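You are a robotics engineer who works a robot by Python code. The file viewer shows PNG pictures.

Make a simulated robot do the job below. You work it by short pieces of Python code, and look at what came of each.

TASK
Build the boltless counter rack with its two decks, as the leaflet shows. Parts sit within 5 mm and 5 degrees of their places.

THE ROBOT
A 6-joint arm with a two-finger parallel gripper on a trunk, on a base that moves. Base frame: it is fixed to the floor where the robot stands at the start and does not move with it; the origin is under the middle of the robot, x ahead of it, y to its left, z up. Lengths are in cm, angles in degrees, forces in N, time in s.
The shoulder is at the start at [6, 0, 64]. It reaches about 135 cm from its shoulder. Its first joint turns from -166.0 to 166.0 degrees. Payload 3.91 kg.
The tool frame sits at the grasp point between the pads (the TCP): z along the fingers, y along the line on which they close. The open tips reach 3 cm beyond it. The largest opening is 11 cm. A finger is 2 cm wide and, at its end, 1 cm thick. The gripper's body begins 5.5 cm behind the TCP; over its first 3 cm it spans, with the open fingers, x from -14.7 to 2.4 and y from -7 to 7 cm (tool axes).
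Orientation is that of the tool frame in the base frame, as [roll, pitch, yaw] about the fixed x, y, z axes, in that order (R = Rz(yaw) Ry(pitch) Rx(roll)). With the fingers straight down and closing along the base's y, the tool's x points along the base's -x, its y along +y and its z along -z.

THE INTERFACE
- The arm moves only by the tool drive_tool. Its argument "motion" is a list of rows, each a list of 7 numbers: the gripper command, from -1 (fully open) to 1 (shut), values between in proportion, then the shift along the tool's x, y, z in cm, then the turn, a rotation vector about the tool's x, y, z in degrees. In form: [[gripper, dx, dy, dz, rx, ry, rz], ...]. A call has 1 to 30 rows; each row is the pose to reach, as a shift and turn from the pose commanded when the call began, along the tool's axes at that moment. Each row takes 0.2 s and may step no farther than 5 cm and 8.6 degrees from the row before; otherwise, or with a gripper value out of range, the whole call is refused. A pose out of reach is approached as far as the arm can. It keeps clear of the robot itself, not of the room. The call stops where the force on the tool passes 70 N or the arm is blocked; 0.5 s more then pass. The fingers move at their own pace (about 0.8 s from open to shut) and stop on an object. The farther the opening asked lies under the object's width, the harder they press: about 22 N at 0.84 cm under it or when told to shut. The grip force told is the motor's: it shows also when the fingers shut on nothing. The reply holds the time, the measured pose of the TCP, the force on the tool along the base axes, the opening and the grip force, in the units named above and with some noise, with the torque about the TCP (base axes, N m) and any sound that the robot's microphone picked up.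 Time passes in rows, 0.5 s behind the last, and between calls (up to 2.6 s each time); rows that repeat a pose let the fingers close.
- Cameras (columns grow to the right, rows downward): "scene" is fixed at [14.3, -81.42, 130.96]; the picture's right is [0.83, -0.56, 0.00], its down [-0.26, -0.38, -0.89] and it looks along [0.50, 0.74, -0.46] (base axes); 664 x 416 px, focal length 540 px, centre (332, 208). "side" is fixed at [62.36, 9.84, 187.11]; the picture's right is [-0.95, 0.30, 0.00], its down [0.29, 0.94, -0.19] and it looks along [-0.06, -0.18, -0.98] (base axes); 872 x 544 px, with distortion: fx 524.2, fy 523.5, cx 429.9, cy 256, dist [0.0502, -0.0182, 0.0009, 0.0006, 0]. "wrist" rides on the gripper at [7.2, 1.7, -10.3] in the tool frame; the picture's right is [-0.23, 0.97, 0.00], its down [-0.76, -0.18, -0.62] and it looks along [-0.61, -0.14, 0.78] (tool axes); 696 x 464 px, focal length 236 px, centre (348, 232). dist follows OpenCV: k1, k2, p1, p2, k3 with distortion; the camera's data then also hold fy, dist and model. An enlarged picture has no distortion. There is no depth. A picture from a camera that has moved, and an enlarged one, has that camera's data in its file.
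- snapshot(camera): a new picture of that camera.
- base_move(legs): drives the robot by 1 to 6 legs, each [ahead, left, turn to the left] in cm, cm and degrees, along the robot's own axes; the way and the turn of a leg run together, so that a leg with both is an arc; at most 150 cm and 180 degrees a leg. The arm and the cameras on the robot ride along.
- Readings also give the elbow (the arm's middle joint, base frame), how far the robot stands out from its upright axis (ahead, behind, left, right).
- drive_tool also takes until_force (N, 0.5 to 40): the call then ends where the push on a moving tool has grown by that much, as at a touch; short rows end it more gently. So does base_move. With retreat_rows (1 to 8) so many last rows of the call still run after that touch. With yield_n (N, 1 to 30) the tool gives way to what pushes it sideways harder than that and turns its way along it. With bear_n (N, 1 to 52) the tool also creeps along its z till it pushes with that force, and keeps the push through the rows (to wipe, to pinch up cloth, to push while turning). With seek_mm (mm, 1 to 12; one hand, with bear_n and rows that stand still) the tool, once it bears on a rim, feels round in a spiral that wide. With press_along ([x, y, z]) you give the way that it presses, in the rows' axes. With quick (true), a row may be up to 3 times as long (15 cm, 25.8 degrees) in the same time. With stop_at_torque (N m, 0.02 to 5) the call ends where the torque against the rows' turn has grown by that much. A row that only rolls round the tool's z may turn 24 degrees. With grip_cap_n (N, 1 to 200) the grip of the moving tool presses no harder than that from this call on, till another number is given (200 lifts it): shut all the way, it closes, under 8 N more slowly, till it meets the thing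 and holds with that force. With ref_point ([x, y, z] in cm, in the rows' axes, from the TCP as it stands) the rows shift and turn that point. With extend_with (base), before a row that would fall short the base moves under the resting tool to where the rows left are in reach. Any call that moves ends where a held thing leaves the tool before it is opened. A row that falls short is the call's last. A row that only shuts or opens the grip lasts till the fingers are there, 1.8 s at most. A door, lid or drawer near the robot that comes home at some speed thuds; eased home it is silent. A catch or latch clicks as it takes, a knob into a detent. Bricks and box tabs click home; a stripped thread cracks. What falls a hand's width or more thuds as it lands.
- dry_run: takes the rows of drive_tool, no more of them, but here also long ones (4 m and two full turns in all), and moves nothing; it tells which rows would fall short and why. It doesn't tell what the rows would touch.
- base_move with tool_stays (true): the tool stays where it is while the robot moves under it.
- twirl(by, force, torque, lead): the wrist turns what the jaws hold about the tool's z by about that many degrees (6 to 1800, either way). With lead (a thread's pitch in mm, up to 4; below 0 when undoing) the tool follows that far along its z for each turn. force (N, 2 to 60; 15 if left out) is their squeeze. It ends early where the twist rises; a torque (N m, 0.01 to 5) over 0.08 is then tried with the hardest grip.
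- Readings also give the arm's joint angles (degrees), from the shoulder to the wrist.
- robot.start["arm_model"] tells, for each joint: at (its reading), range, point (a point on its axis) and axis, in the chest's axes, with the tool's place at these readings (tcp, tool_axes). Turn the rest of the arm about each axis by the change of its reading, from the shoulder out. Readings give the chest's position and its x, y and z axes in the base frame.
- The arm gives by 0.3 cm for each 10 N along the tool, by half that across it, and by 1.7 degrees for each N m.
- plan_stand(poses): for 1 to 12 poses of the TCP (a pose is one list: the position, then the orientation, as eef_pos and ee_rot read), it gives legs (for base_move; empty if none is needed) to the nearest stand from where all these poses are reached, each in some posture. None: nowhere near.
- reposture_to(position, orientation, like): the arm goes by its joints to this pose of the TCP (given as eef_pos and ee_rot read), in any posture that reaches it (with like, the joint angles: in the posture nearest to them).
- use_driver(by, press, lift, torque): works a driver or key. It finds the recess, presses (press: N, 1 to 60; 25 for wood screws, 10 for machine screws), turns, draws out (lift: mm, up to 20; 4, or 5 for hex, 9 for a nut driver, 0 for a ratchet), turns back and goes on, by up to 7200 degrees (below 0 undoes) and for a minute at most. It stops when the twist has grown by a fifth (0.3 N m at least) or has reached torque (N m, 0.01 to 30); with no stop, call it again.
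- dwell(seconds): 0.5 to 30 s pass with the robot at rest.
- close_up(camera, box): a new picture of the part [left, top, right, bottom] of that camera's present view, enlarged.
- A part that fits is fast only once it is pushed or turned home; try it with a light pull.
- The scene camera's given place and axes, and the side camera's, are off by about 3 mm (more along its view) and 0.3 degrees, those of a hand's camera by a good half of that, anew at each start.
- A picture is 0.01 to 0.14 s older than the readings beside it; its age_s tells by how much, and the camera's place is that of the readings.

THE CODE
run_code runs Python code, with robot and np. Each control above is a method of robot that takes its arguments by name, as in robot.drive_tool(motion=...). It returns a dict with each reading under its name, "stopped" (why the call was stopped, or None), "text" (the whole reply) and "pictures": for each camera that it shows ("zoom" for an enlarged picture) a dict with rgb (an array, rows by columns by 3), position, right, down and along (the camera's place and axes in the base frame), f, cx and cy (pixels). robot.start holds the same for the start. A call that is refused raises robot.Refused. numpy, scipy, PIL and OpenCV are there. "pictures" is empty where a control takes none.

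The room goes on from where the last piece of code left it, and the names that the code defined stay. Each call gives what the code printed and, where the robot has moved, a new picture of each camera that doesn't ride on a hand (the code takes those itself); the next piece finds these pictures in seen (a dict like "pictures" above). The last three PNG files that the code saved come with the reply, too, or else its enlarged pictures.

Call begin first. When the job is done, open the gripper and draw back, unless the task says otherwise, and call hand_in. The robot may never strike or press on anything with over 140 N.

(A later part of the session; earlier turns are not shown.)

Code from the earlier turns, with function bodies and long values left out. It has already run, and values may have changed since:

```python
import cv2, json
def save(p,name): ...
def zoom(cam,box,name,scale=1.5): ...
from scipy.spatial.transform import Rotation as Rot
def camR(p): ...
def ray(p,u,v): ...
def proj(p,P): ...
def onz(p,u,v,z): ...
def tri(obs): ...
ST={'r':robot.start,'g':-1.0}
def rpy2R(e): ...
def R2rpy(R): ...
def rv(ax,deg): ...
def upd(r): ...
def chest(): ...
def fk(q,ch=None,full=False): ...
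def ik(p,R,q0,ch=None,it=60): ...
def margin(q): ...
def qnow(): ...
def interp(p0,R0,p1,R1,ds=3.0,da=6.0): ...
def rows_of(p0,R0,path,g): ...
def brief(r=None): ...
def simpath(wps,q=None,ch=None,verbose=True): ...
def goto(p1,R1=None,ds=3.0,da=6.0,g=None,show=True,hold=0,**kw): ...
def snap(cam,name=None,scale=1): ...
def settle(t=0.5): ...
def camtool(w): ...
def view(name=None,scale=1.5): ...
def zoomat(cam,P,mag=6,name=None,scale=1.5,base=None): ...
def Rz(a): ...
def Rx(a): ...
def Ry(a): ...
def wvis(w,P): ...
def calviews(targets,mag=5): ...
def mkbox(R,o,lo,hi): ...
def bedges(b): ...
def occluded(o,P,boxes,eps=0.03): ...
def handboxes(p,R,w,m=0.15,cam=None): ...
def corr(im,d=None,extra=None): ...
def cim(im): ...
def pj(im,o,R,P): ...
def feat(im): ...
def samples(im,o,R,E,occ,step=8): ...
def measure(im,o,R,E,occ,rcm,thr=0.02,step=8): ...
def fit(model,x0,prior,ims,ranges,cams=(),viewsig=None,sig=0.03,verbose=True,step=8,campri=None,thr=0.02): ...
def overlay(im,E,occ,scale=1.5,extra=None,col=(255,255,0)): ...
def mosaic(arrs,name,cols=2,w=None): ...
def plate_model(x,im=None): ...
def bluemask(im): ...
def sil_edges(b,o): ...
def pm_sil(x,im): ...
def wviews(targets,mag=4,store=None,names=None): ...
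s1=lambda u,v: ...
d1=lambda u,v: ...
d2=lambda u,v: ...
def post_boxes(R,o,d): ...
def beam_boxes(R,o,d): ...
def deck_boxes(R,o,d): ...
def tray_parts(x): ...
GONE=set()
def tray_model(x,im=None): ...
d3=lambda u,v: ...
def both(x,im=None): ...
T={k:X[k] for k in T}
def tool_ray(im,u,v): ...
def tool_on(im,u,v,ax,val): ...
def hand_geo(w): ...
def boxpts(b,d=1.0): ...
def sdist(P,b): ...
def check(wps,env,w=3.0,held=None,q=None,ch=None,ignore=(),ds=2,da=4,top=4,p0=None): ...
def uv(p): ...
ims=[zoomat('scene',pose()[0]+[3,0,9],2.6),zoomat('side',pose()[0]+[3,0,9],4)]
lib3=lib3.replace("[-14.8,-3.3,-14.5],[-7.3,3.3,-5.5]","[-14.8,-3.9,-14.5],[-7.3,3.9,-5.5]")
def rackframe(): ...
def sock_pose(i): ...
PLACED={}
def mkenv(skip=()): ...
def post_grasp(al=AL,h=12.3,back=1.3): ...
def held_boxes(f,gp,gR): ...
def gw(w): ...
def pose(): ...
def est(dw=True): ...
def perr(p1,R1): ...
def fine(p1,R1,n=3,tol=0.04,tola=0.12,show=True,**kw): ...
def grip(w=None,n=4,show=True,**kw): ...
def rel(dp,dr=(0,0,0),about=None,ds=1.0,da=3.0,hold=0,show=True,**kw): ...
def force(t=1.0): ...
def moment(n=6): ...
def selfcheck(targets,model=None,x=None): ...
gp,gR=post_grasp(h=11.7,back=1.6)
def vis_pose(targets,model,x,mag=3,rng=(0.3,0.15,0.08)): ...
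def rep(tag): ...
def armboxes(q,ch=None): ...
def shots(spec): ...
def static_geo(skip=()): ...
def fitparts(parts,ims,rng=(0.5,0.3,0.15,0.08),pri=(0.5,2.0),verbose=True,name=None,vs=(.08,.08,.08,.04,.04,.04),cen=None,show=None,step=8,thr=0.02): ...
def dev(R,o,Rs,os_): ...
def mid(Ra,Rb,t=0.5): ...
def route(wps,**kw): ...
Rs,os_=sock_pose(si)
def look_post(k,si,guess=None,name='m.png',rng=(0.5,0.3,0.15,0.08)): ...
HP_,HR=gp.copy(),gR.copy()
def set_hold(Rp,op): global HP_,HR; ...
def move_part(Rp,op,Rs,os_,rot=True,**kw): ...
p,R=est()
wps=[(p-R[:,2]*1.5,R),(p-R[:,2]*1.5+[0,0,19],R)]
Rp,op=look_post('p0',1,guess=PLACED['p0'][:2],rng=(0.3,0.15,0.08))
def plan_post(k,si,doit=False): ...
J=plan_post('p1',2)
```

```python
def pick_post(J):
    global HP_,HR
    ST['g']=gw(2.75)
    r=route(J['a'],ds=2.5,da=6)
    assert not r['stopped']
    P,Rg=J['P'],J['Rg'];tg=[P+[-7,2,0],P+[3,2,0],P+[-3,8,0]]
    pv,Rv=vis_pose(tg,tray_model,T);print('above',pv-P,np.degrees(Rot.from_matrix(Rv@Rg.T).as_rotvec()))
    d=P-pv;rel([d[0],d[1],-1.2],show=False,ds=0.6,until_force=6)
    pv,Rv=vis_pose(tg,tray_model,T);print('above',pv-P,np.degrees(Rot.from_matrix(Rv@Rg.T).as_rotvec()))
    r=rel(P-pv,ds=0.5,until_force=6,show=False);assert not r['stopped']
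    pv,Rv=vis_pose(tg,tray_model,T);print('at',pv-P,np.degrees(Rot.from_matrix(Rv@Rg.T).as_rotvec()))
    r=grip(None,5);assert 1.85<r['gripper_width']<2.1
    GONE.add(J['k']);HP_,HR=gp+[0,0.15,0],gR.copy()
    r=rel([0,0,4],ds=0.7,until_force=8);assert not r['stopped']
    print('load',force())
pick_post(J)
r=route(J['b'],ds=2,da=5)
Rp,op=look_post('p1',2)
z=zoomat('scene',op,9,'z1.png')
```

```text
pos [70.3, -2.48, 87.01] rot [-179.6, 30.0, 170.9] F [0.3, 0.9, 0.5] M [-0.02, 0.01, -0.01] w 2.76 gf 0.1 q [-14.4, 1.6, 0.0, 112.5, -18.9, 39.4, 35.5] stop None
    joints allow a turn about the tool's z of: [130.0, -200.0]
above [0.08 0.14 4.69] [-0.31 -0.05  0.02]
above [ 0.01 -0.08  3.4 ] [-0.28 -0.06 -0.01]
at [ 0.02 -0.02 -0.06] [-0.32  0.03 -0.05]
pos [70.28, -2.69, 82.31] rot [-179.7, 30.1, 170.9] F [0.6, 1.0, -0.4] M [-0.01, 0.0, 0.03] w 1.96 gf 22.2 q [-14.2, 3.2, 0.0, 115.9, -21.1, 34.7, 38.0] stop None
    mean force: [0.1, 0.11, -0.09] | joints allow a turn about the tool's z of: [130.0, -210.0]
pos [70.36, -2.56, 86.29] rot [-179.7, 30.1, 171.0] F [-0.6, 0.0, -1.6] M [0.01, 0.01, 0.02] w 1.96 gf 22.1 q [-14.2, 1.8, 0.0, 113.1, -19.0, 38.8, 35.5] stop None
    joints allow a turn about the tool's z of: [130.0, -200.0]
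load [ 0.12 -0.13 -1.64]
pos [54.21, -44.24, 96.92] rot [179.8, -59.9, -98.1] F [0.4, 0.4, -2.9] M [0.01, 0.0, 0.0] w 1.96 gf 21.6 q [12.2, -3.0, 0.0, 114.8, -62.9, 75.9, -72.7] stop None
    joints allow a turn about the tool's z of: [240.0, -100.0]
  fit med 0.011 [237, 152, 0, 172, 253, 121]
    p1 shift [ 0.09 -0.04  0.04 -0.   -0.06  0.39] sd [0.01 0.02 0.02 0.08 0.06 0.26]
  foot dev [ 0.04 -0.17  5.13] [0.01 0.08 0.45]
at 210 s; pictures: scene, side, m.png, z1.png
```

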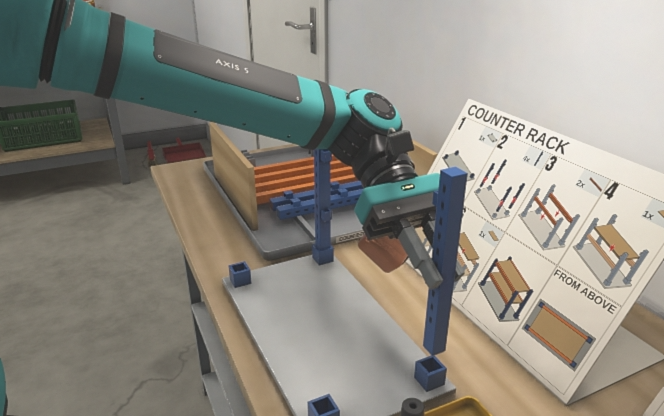

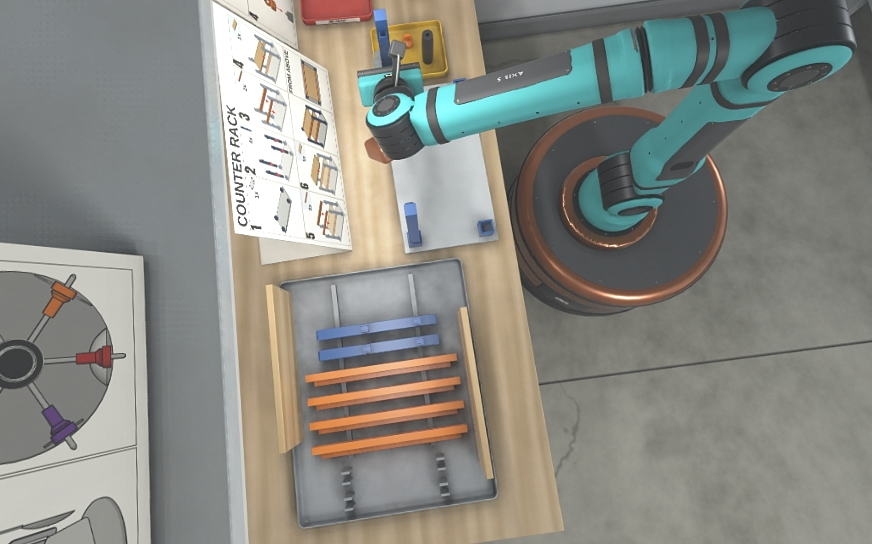

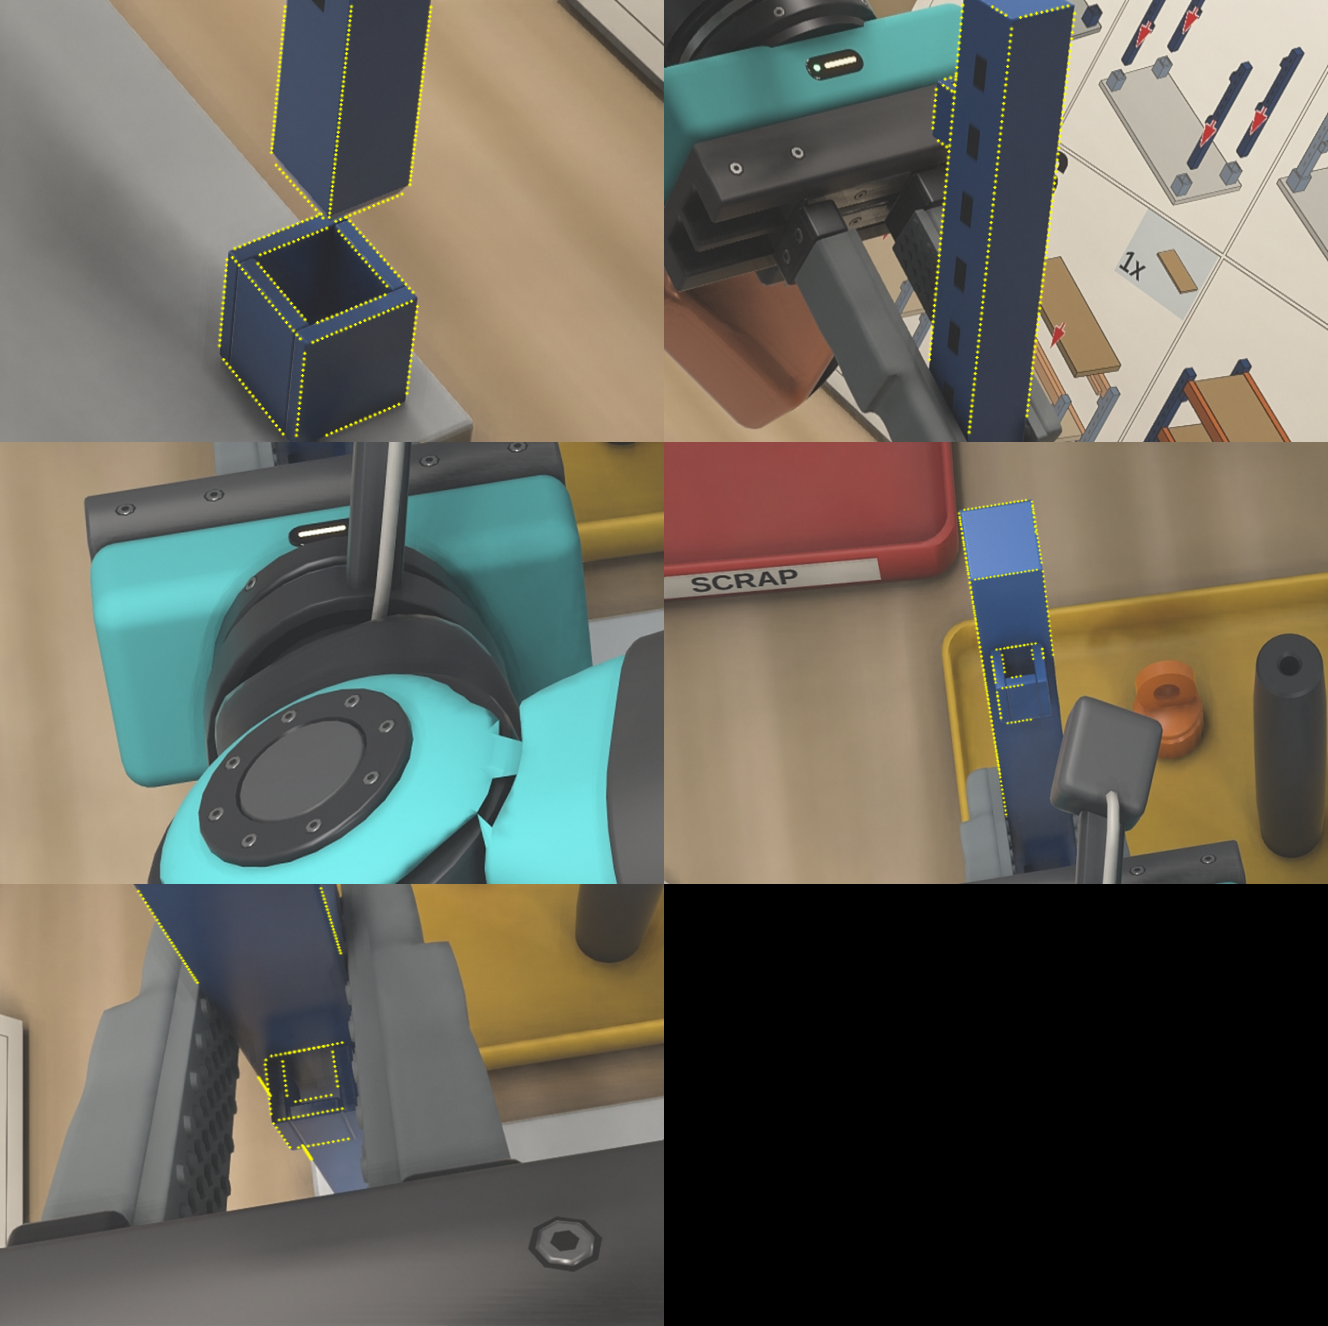

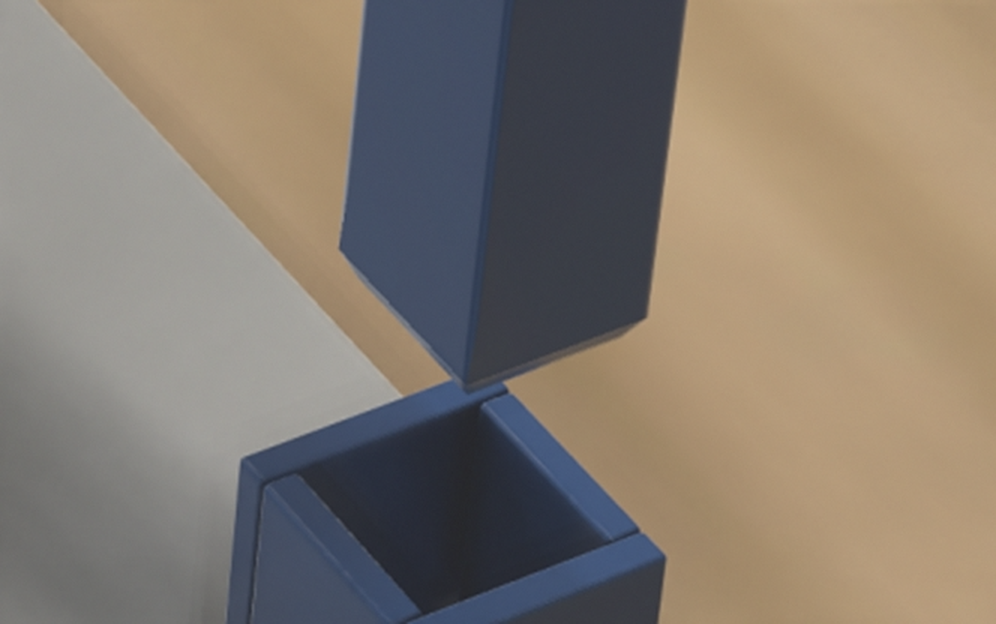

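```python
def insert_post(J,Rp,op):
    k,si,Rs,os_=J['k'],J['si'],J['Rs'],J['os']
    set_hold(Rp,op)
    ang=np.abs(dev(Rp,op,Rs,os_)[1]).max()
    move_part(Rp,op,Rs,os_+[0,0,3.1],rot=ang>0.7,ds=0.5,show=False,until_force=6)
    for i in range(3):
        Rp,op=look_post(k,si,rng=(0.3,0.15,0.08),name=None);set_hold(Rp,op);d=os_-op
        if np.abs(d[:2]).max()<0.12: break
        rel([d[0]*0.8,d[1]*0.8,0],show=False,until_force=6)
    rel([d[0]*0.7,d[1]*0.7,-0.25],ds=0.3,until_force=6,show=False)
    r=rel([0,0,-1.6],ds=0.2,until_force=6);print(moment(2))
    Rp,op=look_post(k,si,rng=(0.3,0.15,0.08),name=None);set_hold(Rp,op)
    if r['stopped']: return Rp,op
    r=rel([0,0,-2.2],ds=0.15,until_force=10);print(moment(2))
    return look_post(k,si,rng=(0.3,0.15,0.08))
Rp,op=insert_post(J,Rp,op)
```

```text
fit med 0.013 [241, 149, 0, 168, 253, 99]
    p1 shift [ 0.04  0.16  0.04  0.04 -0.02 -0.02] sd [0.01 0.02 0.02 0.08 0.06 0.25]
  foot dev [ 0.2  -0.04  3.23] [ 0.11 -0.04  0.48]
  fit med 0.013 [241, 153, 0, 166, 258, 98]
    p1 shift [-0.06 -0.02 -0.09 -0.04 -0.03 -0.06] sd [0.01 0.02 0.02 0.08 0.06 0.25]
  foot dev [-0.01 -0.08  3.21] [0.04 0.01 0.38]
pos [54.24, -43.92, 93.14] rot [179.7, -60.1, -98.1] F [0.0, 0.4, -1.4] M [0.0, 0.0, 0.01] w 1.96 gf 21.7 q [11.9, -1.8, 0.0, 117.7, -63.8, 74.3, -68.7] stop None
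    joints allow a turn about the tool's z of: [240.0, -100.0]
(array([ 0.07, -0.19, -1.25]), array([ 0.03, -0.  ,  0.  ]))
  fit med 0.01 [224, 150, 11, 167, 262, 108]
    p1 shift [-0.04 -0.07  0.11 -0.16  0.02 -0.  ] sd [0.01 0.02 0.02 0.08 0.06 0.24]
  foot dev [-0.01  0.    1.34] [-0.13  0.07  0.51]
pos [54.11, -43.89, 91.55] rot [179.8, -60.4, -98.0] F [-0.2, -1.4, 0.6] M [-0.06, 0.05, -0.01] w 1.96 gf 21.9 q [11.8, -1.1, 0.0, 119.0, -64.6, 73.7, -66.8] stop stopped in row 15: the force on the tool changed by as much as was asked; the commanded pose now lies on the row's line, as far along as the tool got
    joints allow a turn about the tool's z of: [240.0, -100.0] | stopped in row 15: the force on the tool changed by as much as was asked; the commanded pose now lies on the row's line, as far along as the tool got
(array([ 0.26, -0.45,  1.29]), array([-0.03,  0.01, -0.01]))
  fit med 0.012 [216, 152, 19, 164, 252, 115]
    p1 shift [ 0.   -0.02  0.01 -0.03  0.06  0.06] sd [0.01 0.02 0.02 0.09 0.06 0.25]
  foot dev [ 0.01  0.01 -0.27] [-0.44 -0.    0.55]
at 225 s; pictures: scene, side, m.png
```

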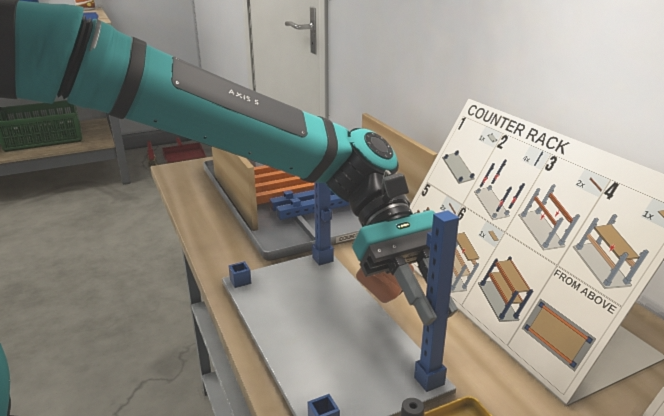

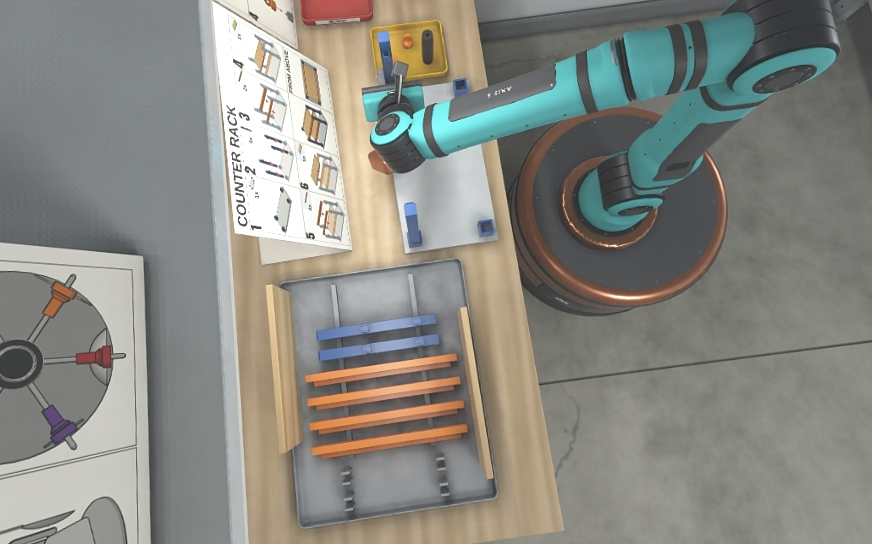

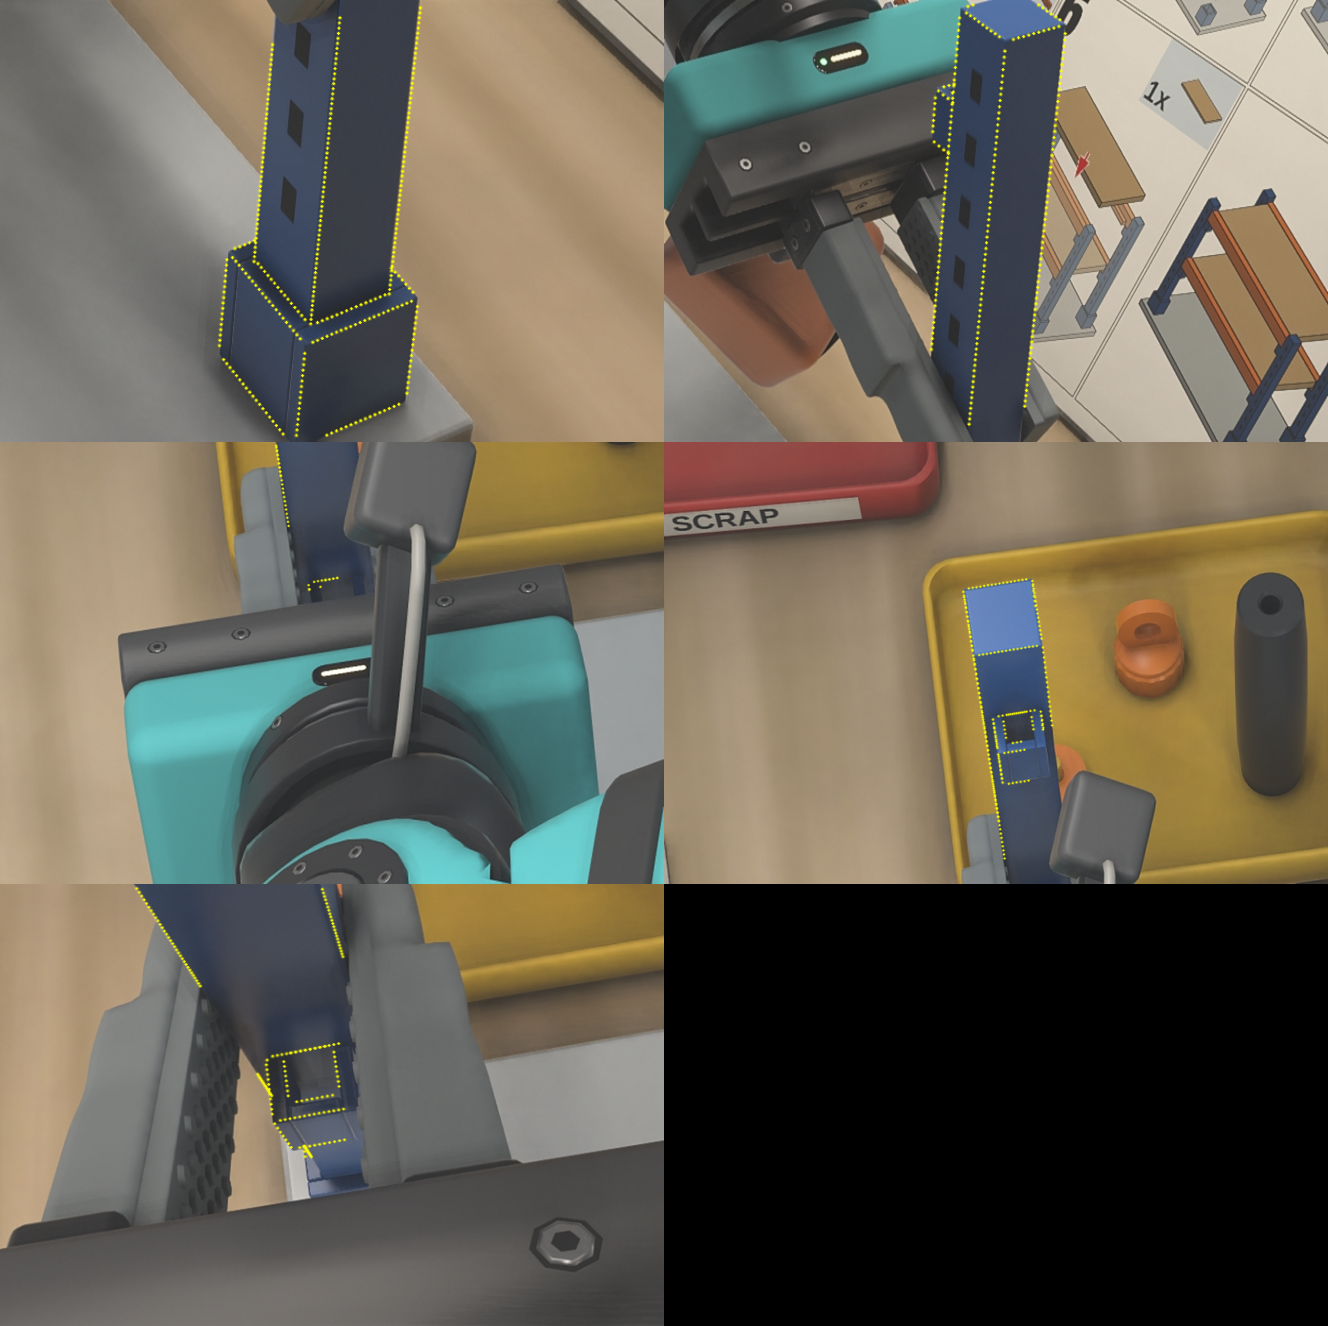

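```python
def release_post(J):
    k=J['k'];grip(3.0,3,show=False);grip(5.0,3,show=False)
    p,R=est();PLACED[k]=(J['Rs'],J['os']-[0,0,0.28],post_boxes)
    r=route([(p-R[:,2]*0.8,R),(p-R[:,2]*0.8+[0,0,19],R)],ds=1.5,until_force=8)
    assert not r['stopped']
    Rp,op=look_post(k,J['si'],guess=PLACED[k][:2],rng=(0.3,0.15,0.08),name=None)
    PLACED[k]=(Rp,op,post_boxes);snap('wrist','w.png')
release_post(J)
J=plan_post('p2',0)
```

```text
pos [54.39, -43.26, 110.88] rot [179.4, -60.2, -97.7] F [0.1, 0.0, 0.0] M [-0.02, 0.0, -0.01] w 4.96 gf 0.0 q [11.1, -5.3, 0.0, 102.4, -60.7, 84.0, -85.4] stop None
    joints allow a turn about the tool's z of: [250.0, -80.0]
  fit med 0.013 [216, 173, 0, 0, 24, 47]
    p1 shift [ 0.43  0.54 -0.11  1.27 -1.03  1.41] sd [0.08 0.1  0.05 0.36 0.3  0.41]
  foot dev [ 0.58  0.71 -0.39] [ 1.25 -1.05  1.41]
  [ 54.6 -43.2 117. ] q [ 11  -5  96 -60  87 -91] mg 28 st 1.7 [(6.84, 'p1.0', 'tip-1'), (9.41, 'p0.0', 'copper'), (9.92, 'p1.1', 'tip-1'), (10.0, 'p0.1', 'copper')]
  [ 67.    1.5 114. ] q [-20   5  78 -17  92   2] mg 12 st 4.1 [(6.12, 'p0.0', 'copper'), (8.62, 'p0.1', 'copper'), (11.25, 'p1.0', 'tip1'), (14.1, 'p1.1', 'tip1')]
  [ 71.    1.5 100.3] q [-18   1 100 -17  54  34] mg 26 st 3.9 [(11.0, 'p0.0', 'body'), (11.85, 'd0.0', 'cam'), (13.53, 'p0.1', 'body'), (14.3, 'p3.2', 'tip1')]
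  [71.   1.5 86.9] q [-18   4 111 -21  40  40] mg 36 st 1.9 [(1.65, 'p3.2', 'tip1'), (1.93, 'd0.0', 'cam'), (2.07, 'p3.0', 'tip1'), (5.3, 'trayfloor', 'tip-1')]
  [71.   1.5 82.3] q [-18   5 114 -23  36  43] mg 33 st 1.5 [(0.1, 'p3.0', 'fin1'), (0.7, 'trayfloor', 'tip-1'), (0.9, 'table', 'tip-1'), (0.91, 'p3.2', 'fin1')]
  [ 71.    1.5 108.3] q [-18   1  91 -15  62  31] mg 34 st 2.2 [(1.0, 'p3.0', 'tip1'), (1.1, 'd0.0', 'cam'), (1.29, 'p3.2', 'tip1'), (2.28, 'p3.1', 'held')]
  [ 65.    1.5 117. ] q [-11   1  80  14  87  54] mg 28 st 2.6 [(14.21, 'p0.0', 'body'), (15.26, 'd1.0', 'held'), (15.61, 'd0.0', 'held'), (16.3, 'leaf', 'held')]
  [ 54.3  -5.7 120. ] q [ 5 -8 91 42 96 74] mg 19 st 2.5 [(6.3, 'p0.0', 'held'), (9.92, 'p0.1', 'held'), (19.18, 'd0.0', 'held'), (19.45, 'p0.2', 'held')]
  [ 43.6 -13.  119.5] q [ 22 -18 105  60 104  86] mg 11 st 2.5 [(6.26, 'p0.0', 'held'), (9.74, 'p0.1', 'held'), (17.64, 'p1.0', 'copper'), (19.21, 'p1.1', 'copper')]
  [ 43.6 -13.   97.1] q [ 22 -17 127  57  91  65] mg 12 st 2.1 [(2.75, 'sock0', 'held'), (5.5, 'plate', 'held'), (6.48, 'table', 'held'), (8.09, 'rimR', 'held')]
at 238 s; pictures: scene, side, w.png
```

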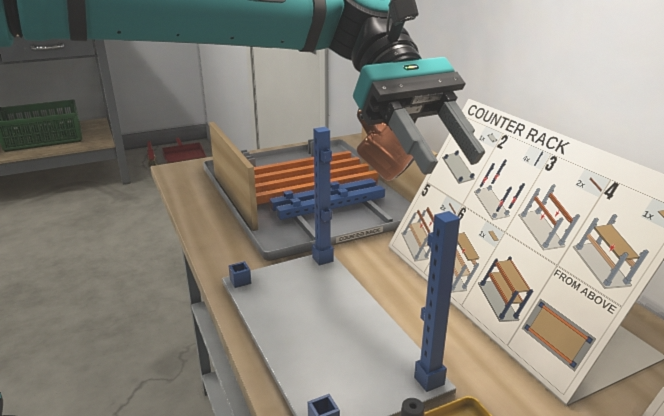

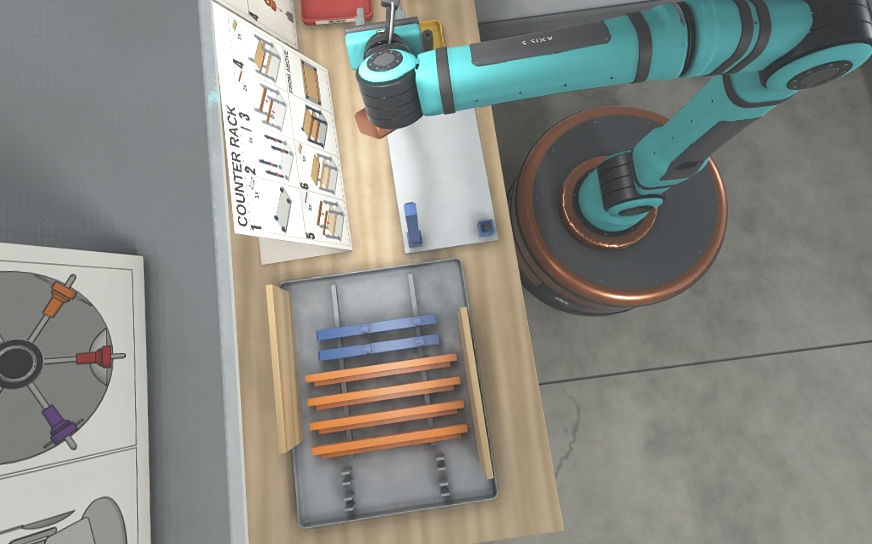

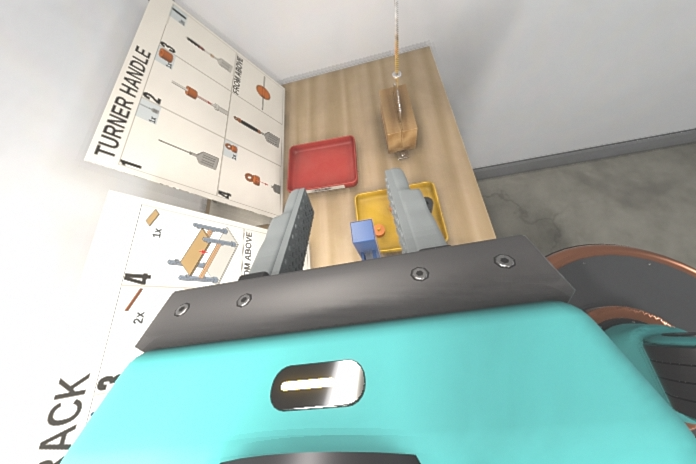

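```python
Rs,os_=sock_pose(2);PLACED['p1']=(Rs,os_-[0,0,0.28],post_boxes)
pick_post(J)
r=route(J['b'],ds=2,da=5)
Rp,op=look_post('p2',0)
```

```text
pos [70.84, 1.47, 86.94] rot [-179.9, 29.8, 171.0] F [-0.1, -0.8, -0.4] M [0.01, 0.01, -0.01] w 2.75 gf 0.0 q [-17.8, 3.1, 0.0, 110.8, -20.3, 40.6, 39.4] stop None
    joints allow a turn about the tool's z of: [130.0, -210.0]
above [0.03 0.09 4.57] [0.02 0.16 0.23]
above [0.07 0.08 3.3 ] [-0.05  0.17  0.23]
at [-0.01 -0.02  0.09] [-0.1   0.2   0.27]
pos [70.95, 1.37, 82.36] rot [-180.0, 29.8, 170.5] F [1.2, -0.1, 0.4] M [0.02, 0.0, -0.02] w 1.95 gf 22.0 q [-17.7, 4.8, 0.0, 113.9, -22.8, 36.3, 42.7] stop None
    mean force: [-0.01, -0.29, 0.12] | joints allow a turn about the tool's z of: [130.0, -210.0]
pos [70.78, 1.51, 86.36] rot [-180.0, 29.8, 170.5] F [0.0, 0.7, -0.9] M [0.01, 0.03, 0.05] w 1.95 gf 22.2 q [-17.7, 3.3, 0.0, 111.2, -20.8, 40.3, 40.2] stop None
    joints allow a turn about the tool's z of: [130.0, -210.0]
load [ 0.   -0.01 -1.02]
pos [43.51, -13.07, 96.95] rot [180.0, -59.9, 81.4] F [0.2, -0.1, -1.4] M [-0.03, 0.0, 0.01] w 1.95 gf 21.9 q [22.5, -16.8, 0.0, 127.1, 57.1, 91.2, 65.4] stop None
    joints allow a turn about the tool's z of: [100.0, -230.0]
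  fit med 0.012 [43, 0, 211, 153, 567, 94]
    p2 shift [-0.1  -0.06 -0.03 -0.41  0.06 -0.2 ] sd [0.01 0.02 0.03 0.07 0.05 0.28]
  foot dev [-0.06 -0.02  5.06] [-0.48  0.   -0.51]
at 271 s; pictures: scene, side, m.png
```

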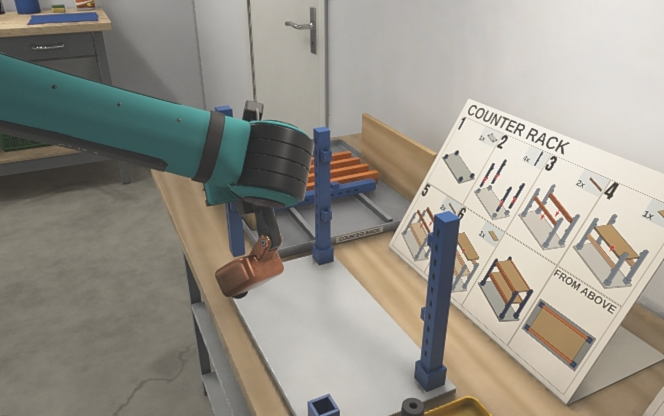

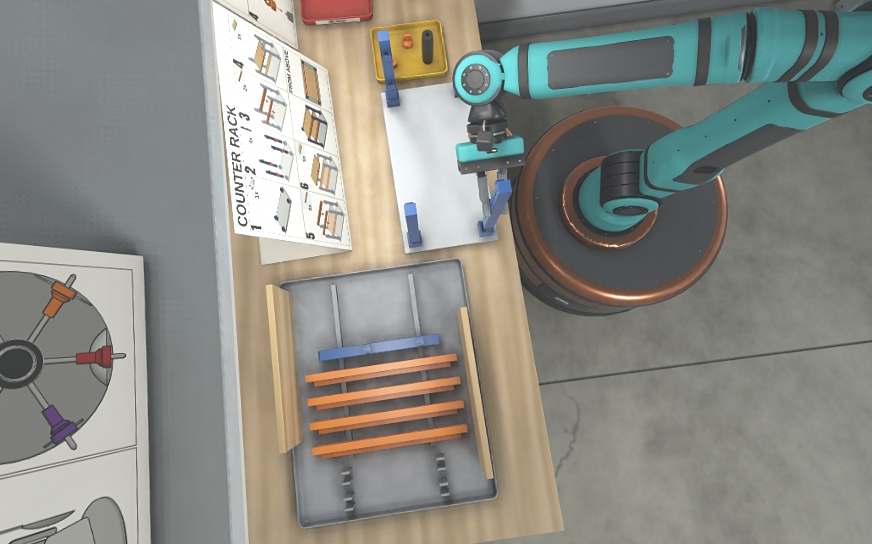

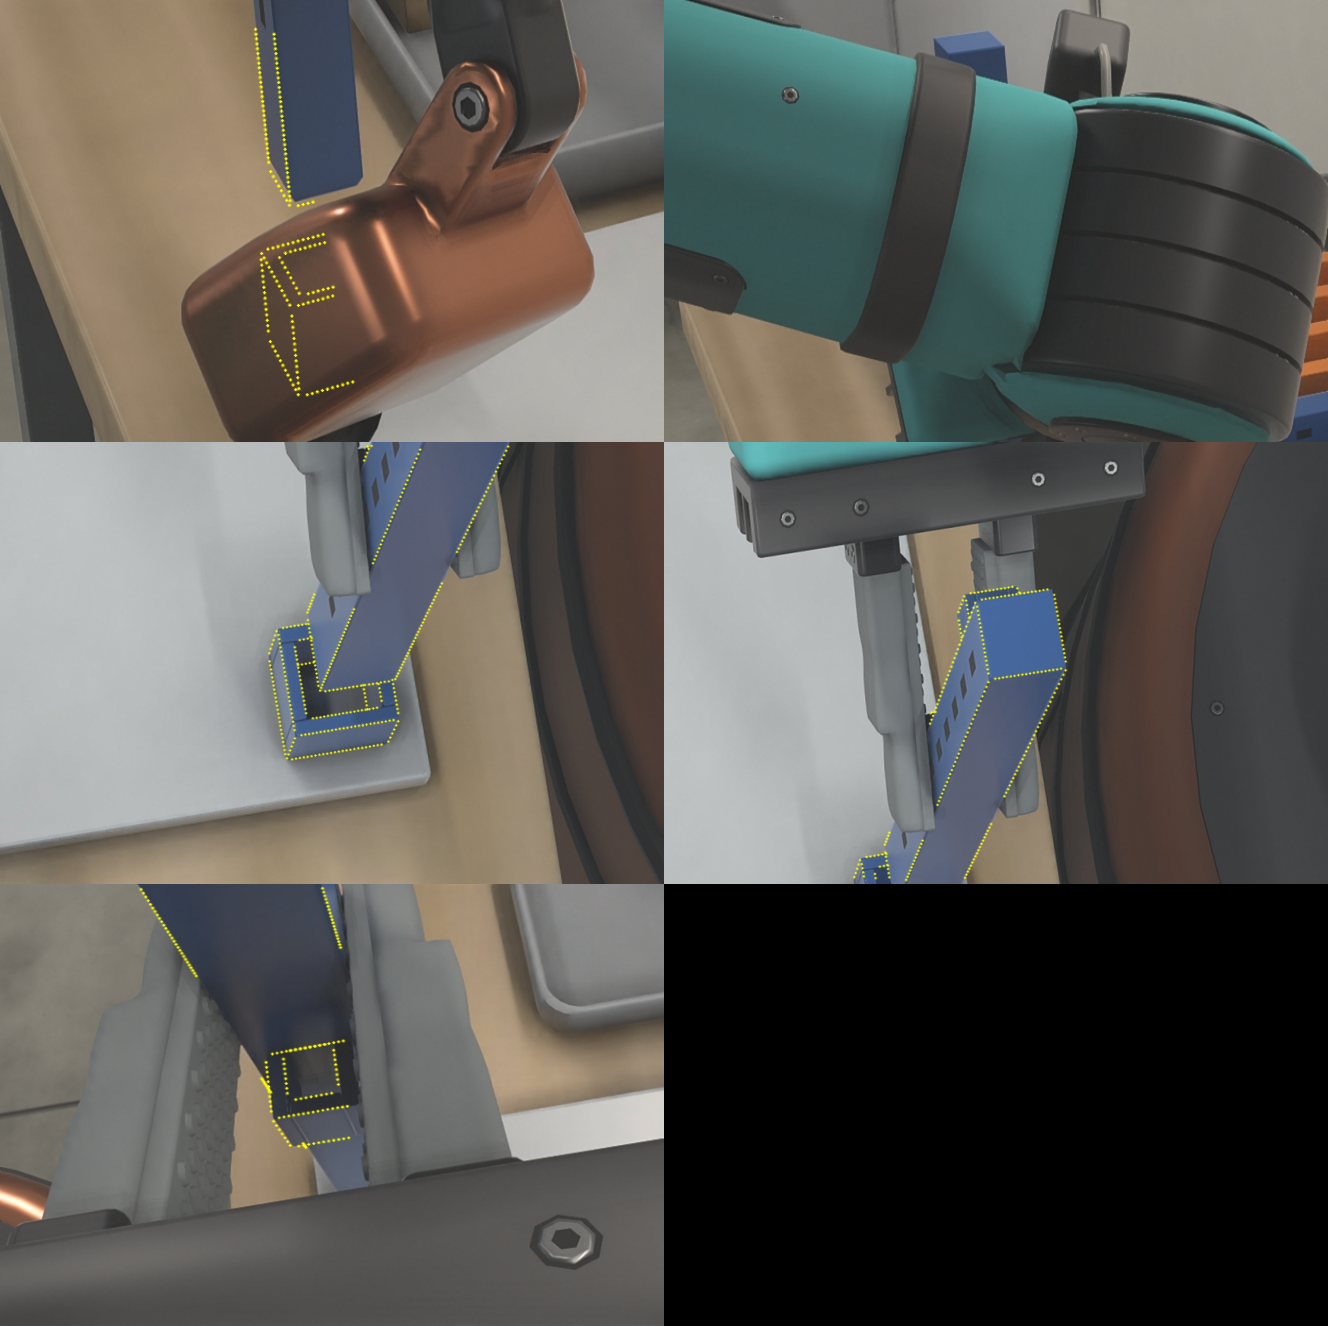

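```python
def show_hand(spec,name='m.png'):
    p,R=pose();HB=[(R@b[0],p+R@b[1],b[2]) for b in hand_geo(ST['r']['gripper_width']).values()];out=[]
    for cam,Pt,mag in spec:
        im=zoomat(cam,Pt,mag);im['pose']=(p+[0,0,500],R);out.append(overlay(im,np.concatenate([bedges(b) for b in HB]),[],1.5))
    mosaic(out,name,1,1000)
p,R=pose()
show_hand([('scene',p+R@[-8,0,-9],3.2)])
```

```text
at 271 s; pictures: m.png
```

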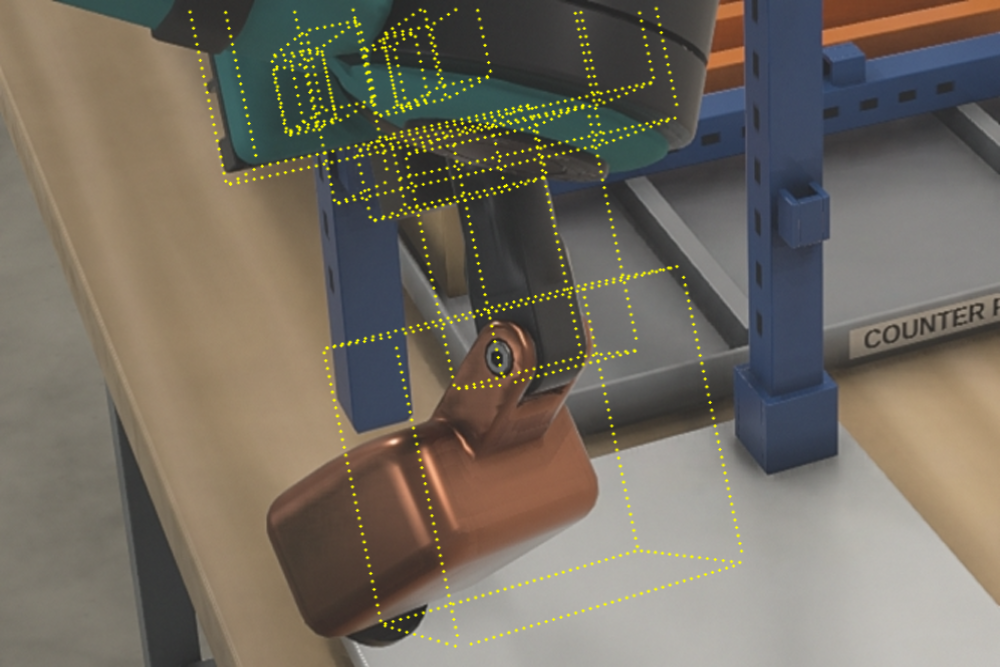

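```python
cur=zoomat('scene',p+R@[-8,0,-9],3.2)
HI=[ims[0],ims[1],cur]
def tool_cam(im):
    o,Rc=corr(im);p_,R_=im['pose'];q=dict(im);q.pop('_R',None);Rc=R_.T@Rc;q.update(position=R_.T@(o-p_),right=Rc[:,0],down=Rc[:,1],along=Rc[:,2]);return q
a,b,c=[tool_cam(i) for i in HI]
print('pivot screw -y',tri([(a,665/1.5,155/1.5),(b,415/1.5,290/1.5),(c,498*0.664,356*0.6237)]))
def copper_box(az=13.3,tilt=30,c=(-11.2,0,-9.7),h=(2.3,3.7,3.1)):
    return (Rz(az)@Ry(-tilt),Rz(az)@np.array(c,float),np.array(h,float))
def ovl(B,name='m.png'):
    out=[]
    for im in HI:
        p_,R_=im['pose'];im2=dict(im);im2['pose']=(p_+[0,0,500],R_);im2['occ']=[]
        out.append(overlay(im2,np.concatenate([bedges((R_@b[0],p_+R_@b[1],b[2])) for b in B]),[],1.5))
    mosaic(out,name,2,700)
ovl([copper_box()])
```

```text
pivot screw -y (array([ -8.48,  -1.16, -13.99]), [0.07, 0.14, 0.15])
at 271 s; pictures: m.png
```

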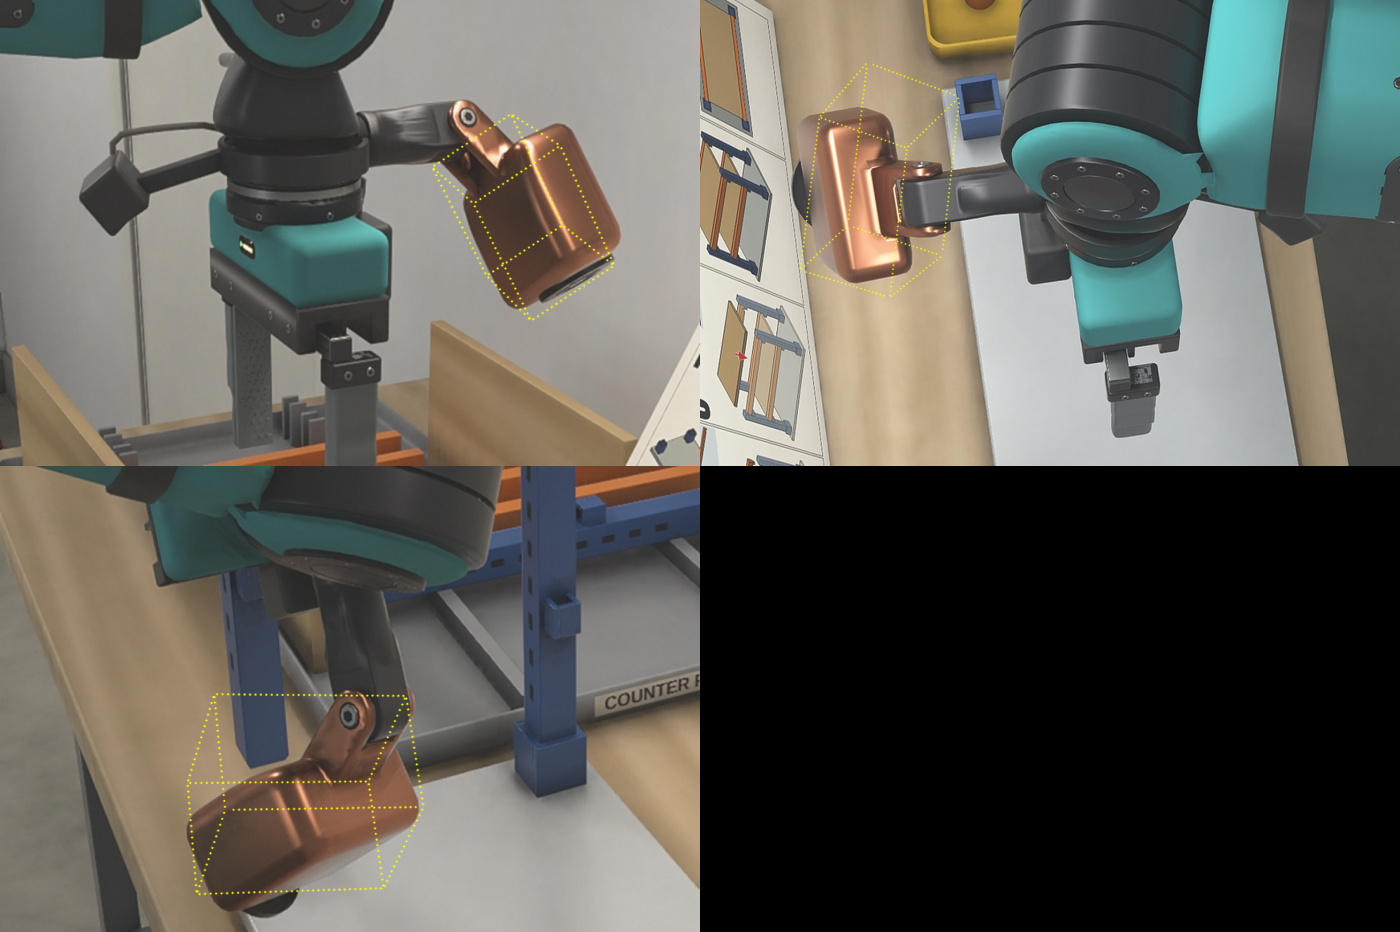

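```python
from matplotlib.path import Path as MP
```

```text
Traceback (most recent call last):
  File "code44", line 2, in <module>
    from matplotlib.path import Path as MP
ModuleNotFoundError: No module named 'matplotlib'
at 271 s; pictures: none, as the robot has not moved
```

```python
polys=[np.array([(463,200),(520,143),(555,123),(570,127),(620,228),(620,245),(612,262),(545,302),(520,309),(507,298)],float),
np.array([(800,120),(815,112),(870,107),(890,120),(912,235),(910,270),(855,283),(815,255),(792,190)],float)-[700,0],
np.array([(187,825),(210,798),(260,770),(305,758),(395,752),(418,795),(418,820),(375,840),(298,890),(290,910),(265,918),(228,911),(205,885)],float)-[0,466]]
G=np.stack(np.meshgrid(np.arange(-20,-4,.25),np.arange(-10,8,.25),np.arange(-18,0,.25),indexing='ij'),-1).reshape(-1,3);keep=np.ones(len(G),bool)
for im,pg in zip([a,b,c],polys):
    H,W=im['rgb'].shape[:2];m=np.zeros((466,700),np.uint8);cv2.fillPoly(m,[pg.astype(np.int32)],1)
    u=(proj(im,G)*[700/W,466/H]).round().astype(int);ok=(u[:,0]>=0)&(u[:,0]<700)&(u[:,1]>=0)&(u[:,1]<466)
    kk=np.zeros(len(G),bool);kk[ok]=m[u[ok,1],u[ok,0]]>0;keep&=kk
Hh=G[keep];print(Hh.min(0),Hh.max(0),len(Hh))
for z in np.arange(-14,-3,1.):
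    s=Hh[np.abs(Hh[:,2]-z)<.01]
    if len(s):print(z,s[:,:2].min(0),s[:,:2].max(0))
```

```text
[-15.    -6.75 -13.75] [-9.75  1.75 -4.5 ] 11781
-13.0 [-13.25  -4.5 ] [-10.  -1.]
-12.0 [-13.75  -5.  ] [-9.75  0.75]
-11.0 [-14.25  -5.75] [-9.75  1.5 ]
-10.0 [-14.5   -6.25] [-9.75  1.75]
-9.0 [-14.75  -6.75] [-10.    1.5]
-8.0 [-15.    -6.75] [-10.   1.]
-7.0 [-15.    -6.25] [-10.    0.5]
-6.0 [-14.5  -4.5] [-10.   0.]
-5.0 [-13.75  -1.75] [-11.75  -0.25]
at 271 s; pictures: none, as the robot has not moved
```

```python
lib3=lib3.replace("[-14.8,-3.9,-14.5],[-7.3,3.9,-5.5]","[-14.9,-7,-14],[-9.5,2,-5]").replace("mkbox(I,z,[-9,-1.8,-16],[-3,1.8,-11])","mkbox(I,z,[-11,-1.6,-15.3],[-3,1.6,-11])");exec(lib3)
_hb=handboxes
def handboxes(p,R,w,m=0.15,cam=None):
    B=_hb(p,R,w,m,'wrist')
    if cam!='wrist':
        B+=[(R@b[0],p+R@b[1],b[2]) for k,b in hand_geo(w).items() if k in('copper','bracket','flange','cam','camarm','back')]+[mkbox(R,p,[-5,-5,-26],[5,5,-15])]
    return B
check([(J['os']+J['Rs']@gp-[0,0,0.4],J['Rs']@gR)],mkenv(),w=2)
Rp,op=insert_post(J,Rp,op)
```

```text
[ 43.6 -13.   91.5] q [ 22 -14 132  57  87  60] mg 15 st 1.9 [(1.7, 'plate', 'copper'), (2.67, 'table', 'copper'), (7.03, 'sock0', 'tip-1'), (9.2, 'p0.1', 'body')]
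  fit med 0.012 [65, 0, 208, 167, 526, 96]
    p2 shift [ 0.04 -0.01  0.04  0.09  0.02 -0.06] sd [0.01 0.02 0.03 0.07 0.04 0.28]
  foot dev [-0.06 -0.12  3.16] [-0.51  0.06 -0.5 ]
pos [43.53, -13.18, 93.2] rot [180.0, -59.9, 81.4] F [-0.1, -0.6, -1.9] M [-0.01, 0.02, 0.0] w 1.95 gf 22.6 q [22.6, -15.5, 0.0, 130.3, 57.1, 88.8, 61.6] stop None
    joints allow a turn about the tool's z of: [110.0, -230.0]
(array([ 0.15,  0.21, -1.26]), array([-0.04,  0.02,  0.01]))
  fit med 0.01 [86, 6, 199, 174, 469, 108]
    p2 shift [-0.03  0.12  0.04 -0.13 -0.06  0.25] sd [0.01 0.02 0.03 0.09 0.05 0.28]
  foot dev [-0.   -0.01  1.3 ] [-0.53  0.04 -0.23]
pos [43.59, -13.11, 91.51] rot [-179.6, -60.1, 81.1] F [-1.5, -0.6, 0.0] M [0.01, 0.01, 0.01] w 1.95 gf 22.0 q [22.6, -14.7, 0.0, 131.5, 57.2, 87.8, 60.1] stop stopped in row 14: the force on the tool changed by as much as was asked; the commanded pose now lies on the row's line, as far along as the tool got
    joints allow a turn about the tool's z of: [110.0, -230.0] | stopped in row 14: the force on the tool changed by as much as was asked; the commanded pose now lies on the row's line, as far along as the tool got
(array([-0.3, -0.4,  0.3]), array([-0.03,  0.04,  0.01]))
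  fit med 0.012 [66, 10, 193, 193, 436, 102]
    p2 shift [ 0.02 -0.08 -0.09 -0.19  0.1   0.08] sd [0.02 0.03 0.03 0.11 0.07 0.3 ]
  foot dev [-0.01 -0.02 -0.27] [-0.6   0.36 -0.16]
at 283 s; pictures: scene, side, m.png
```

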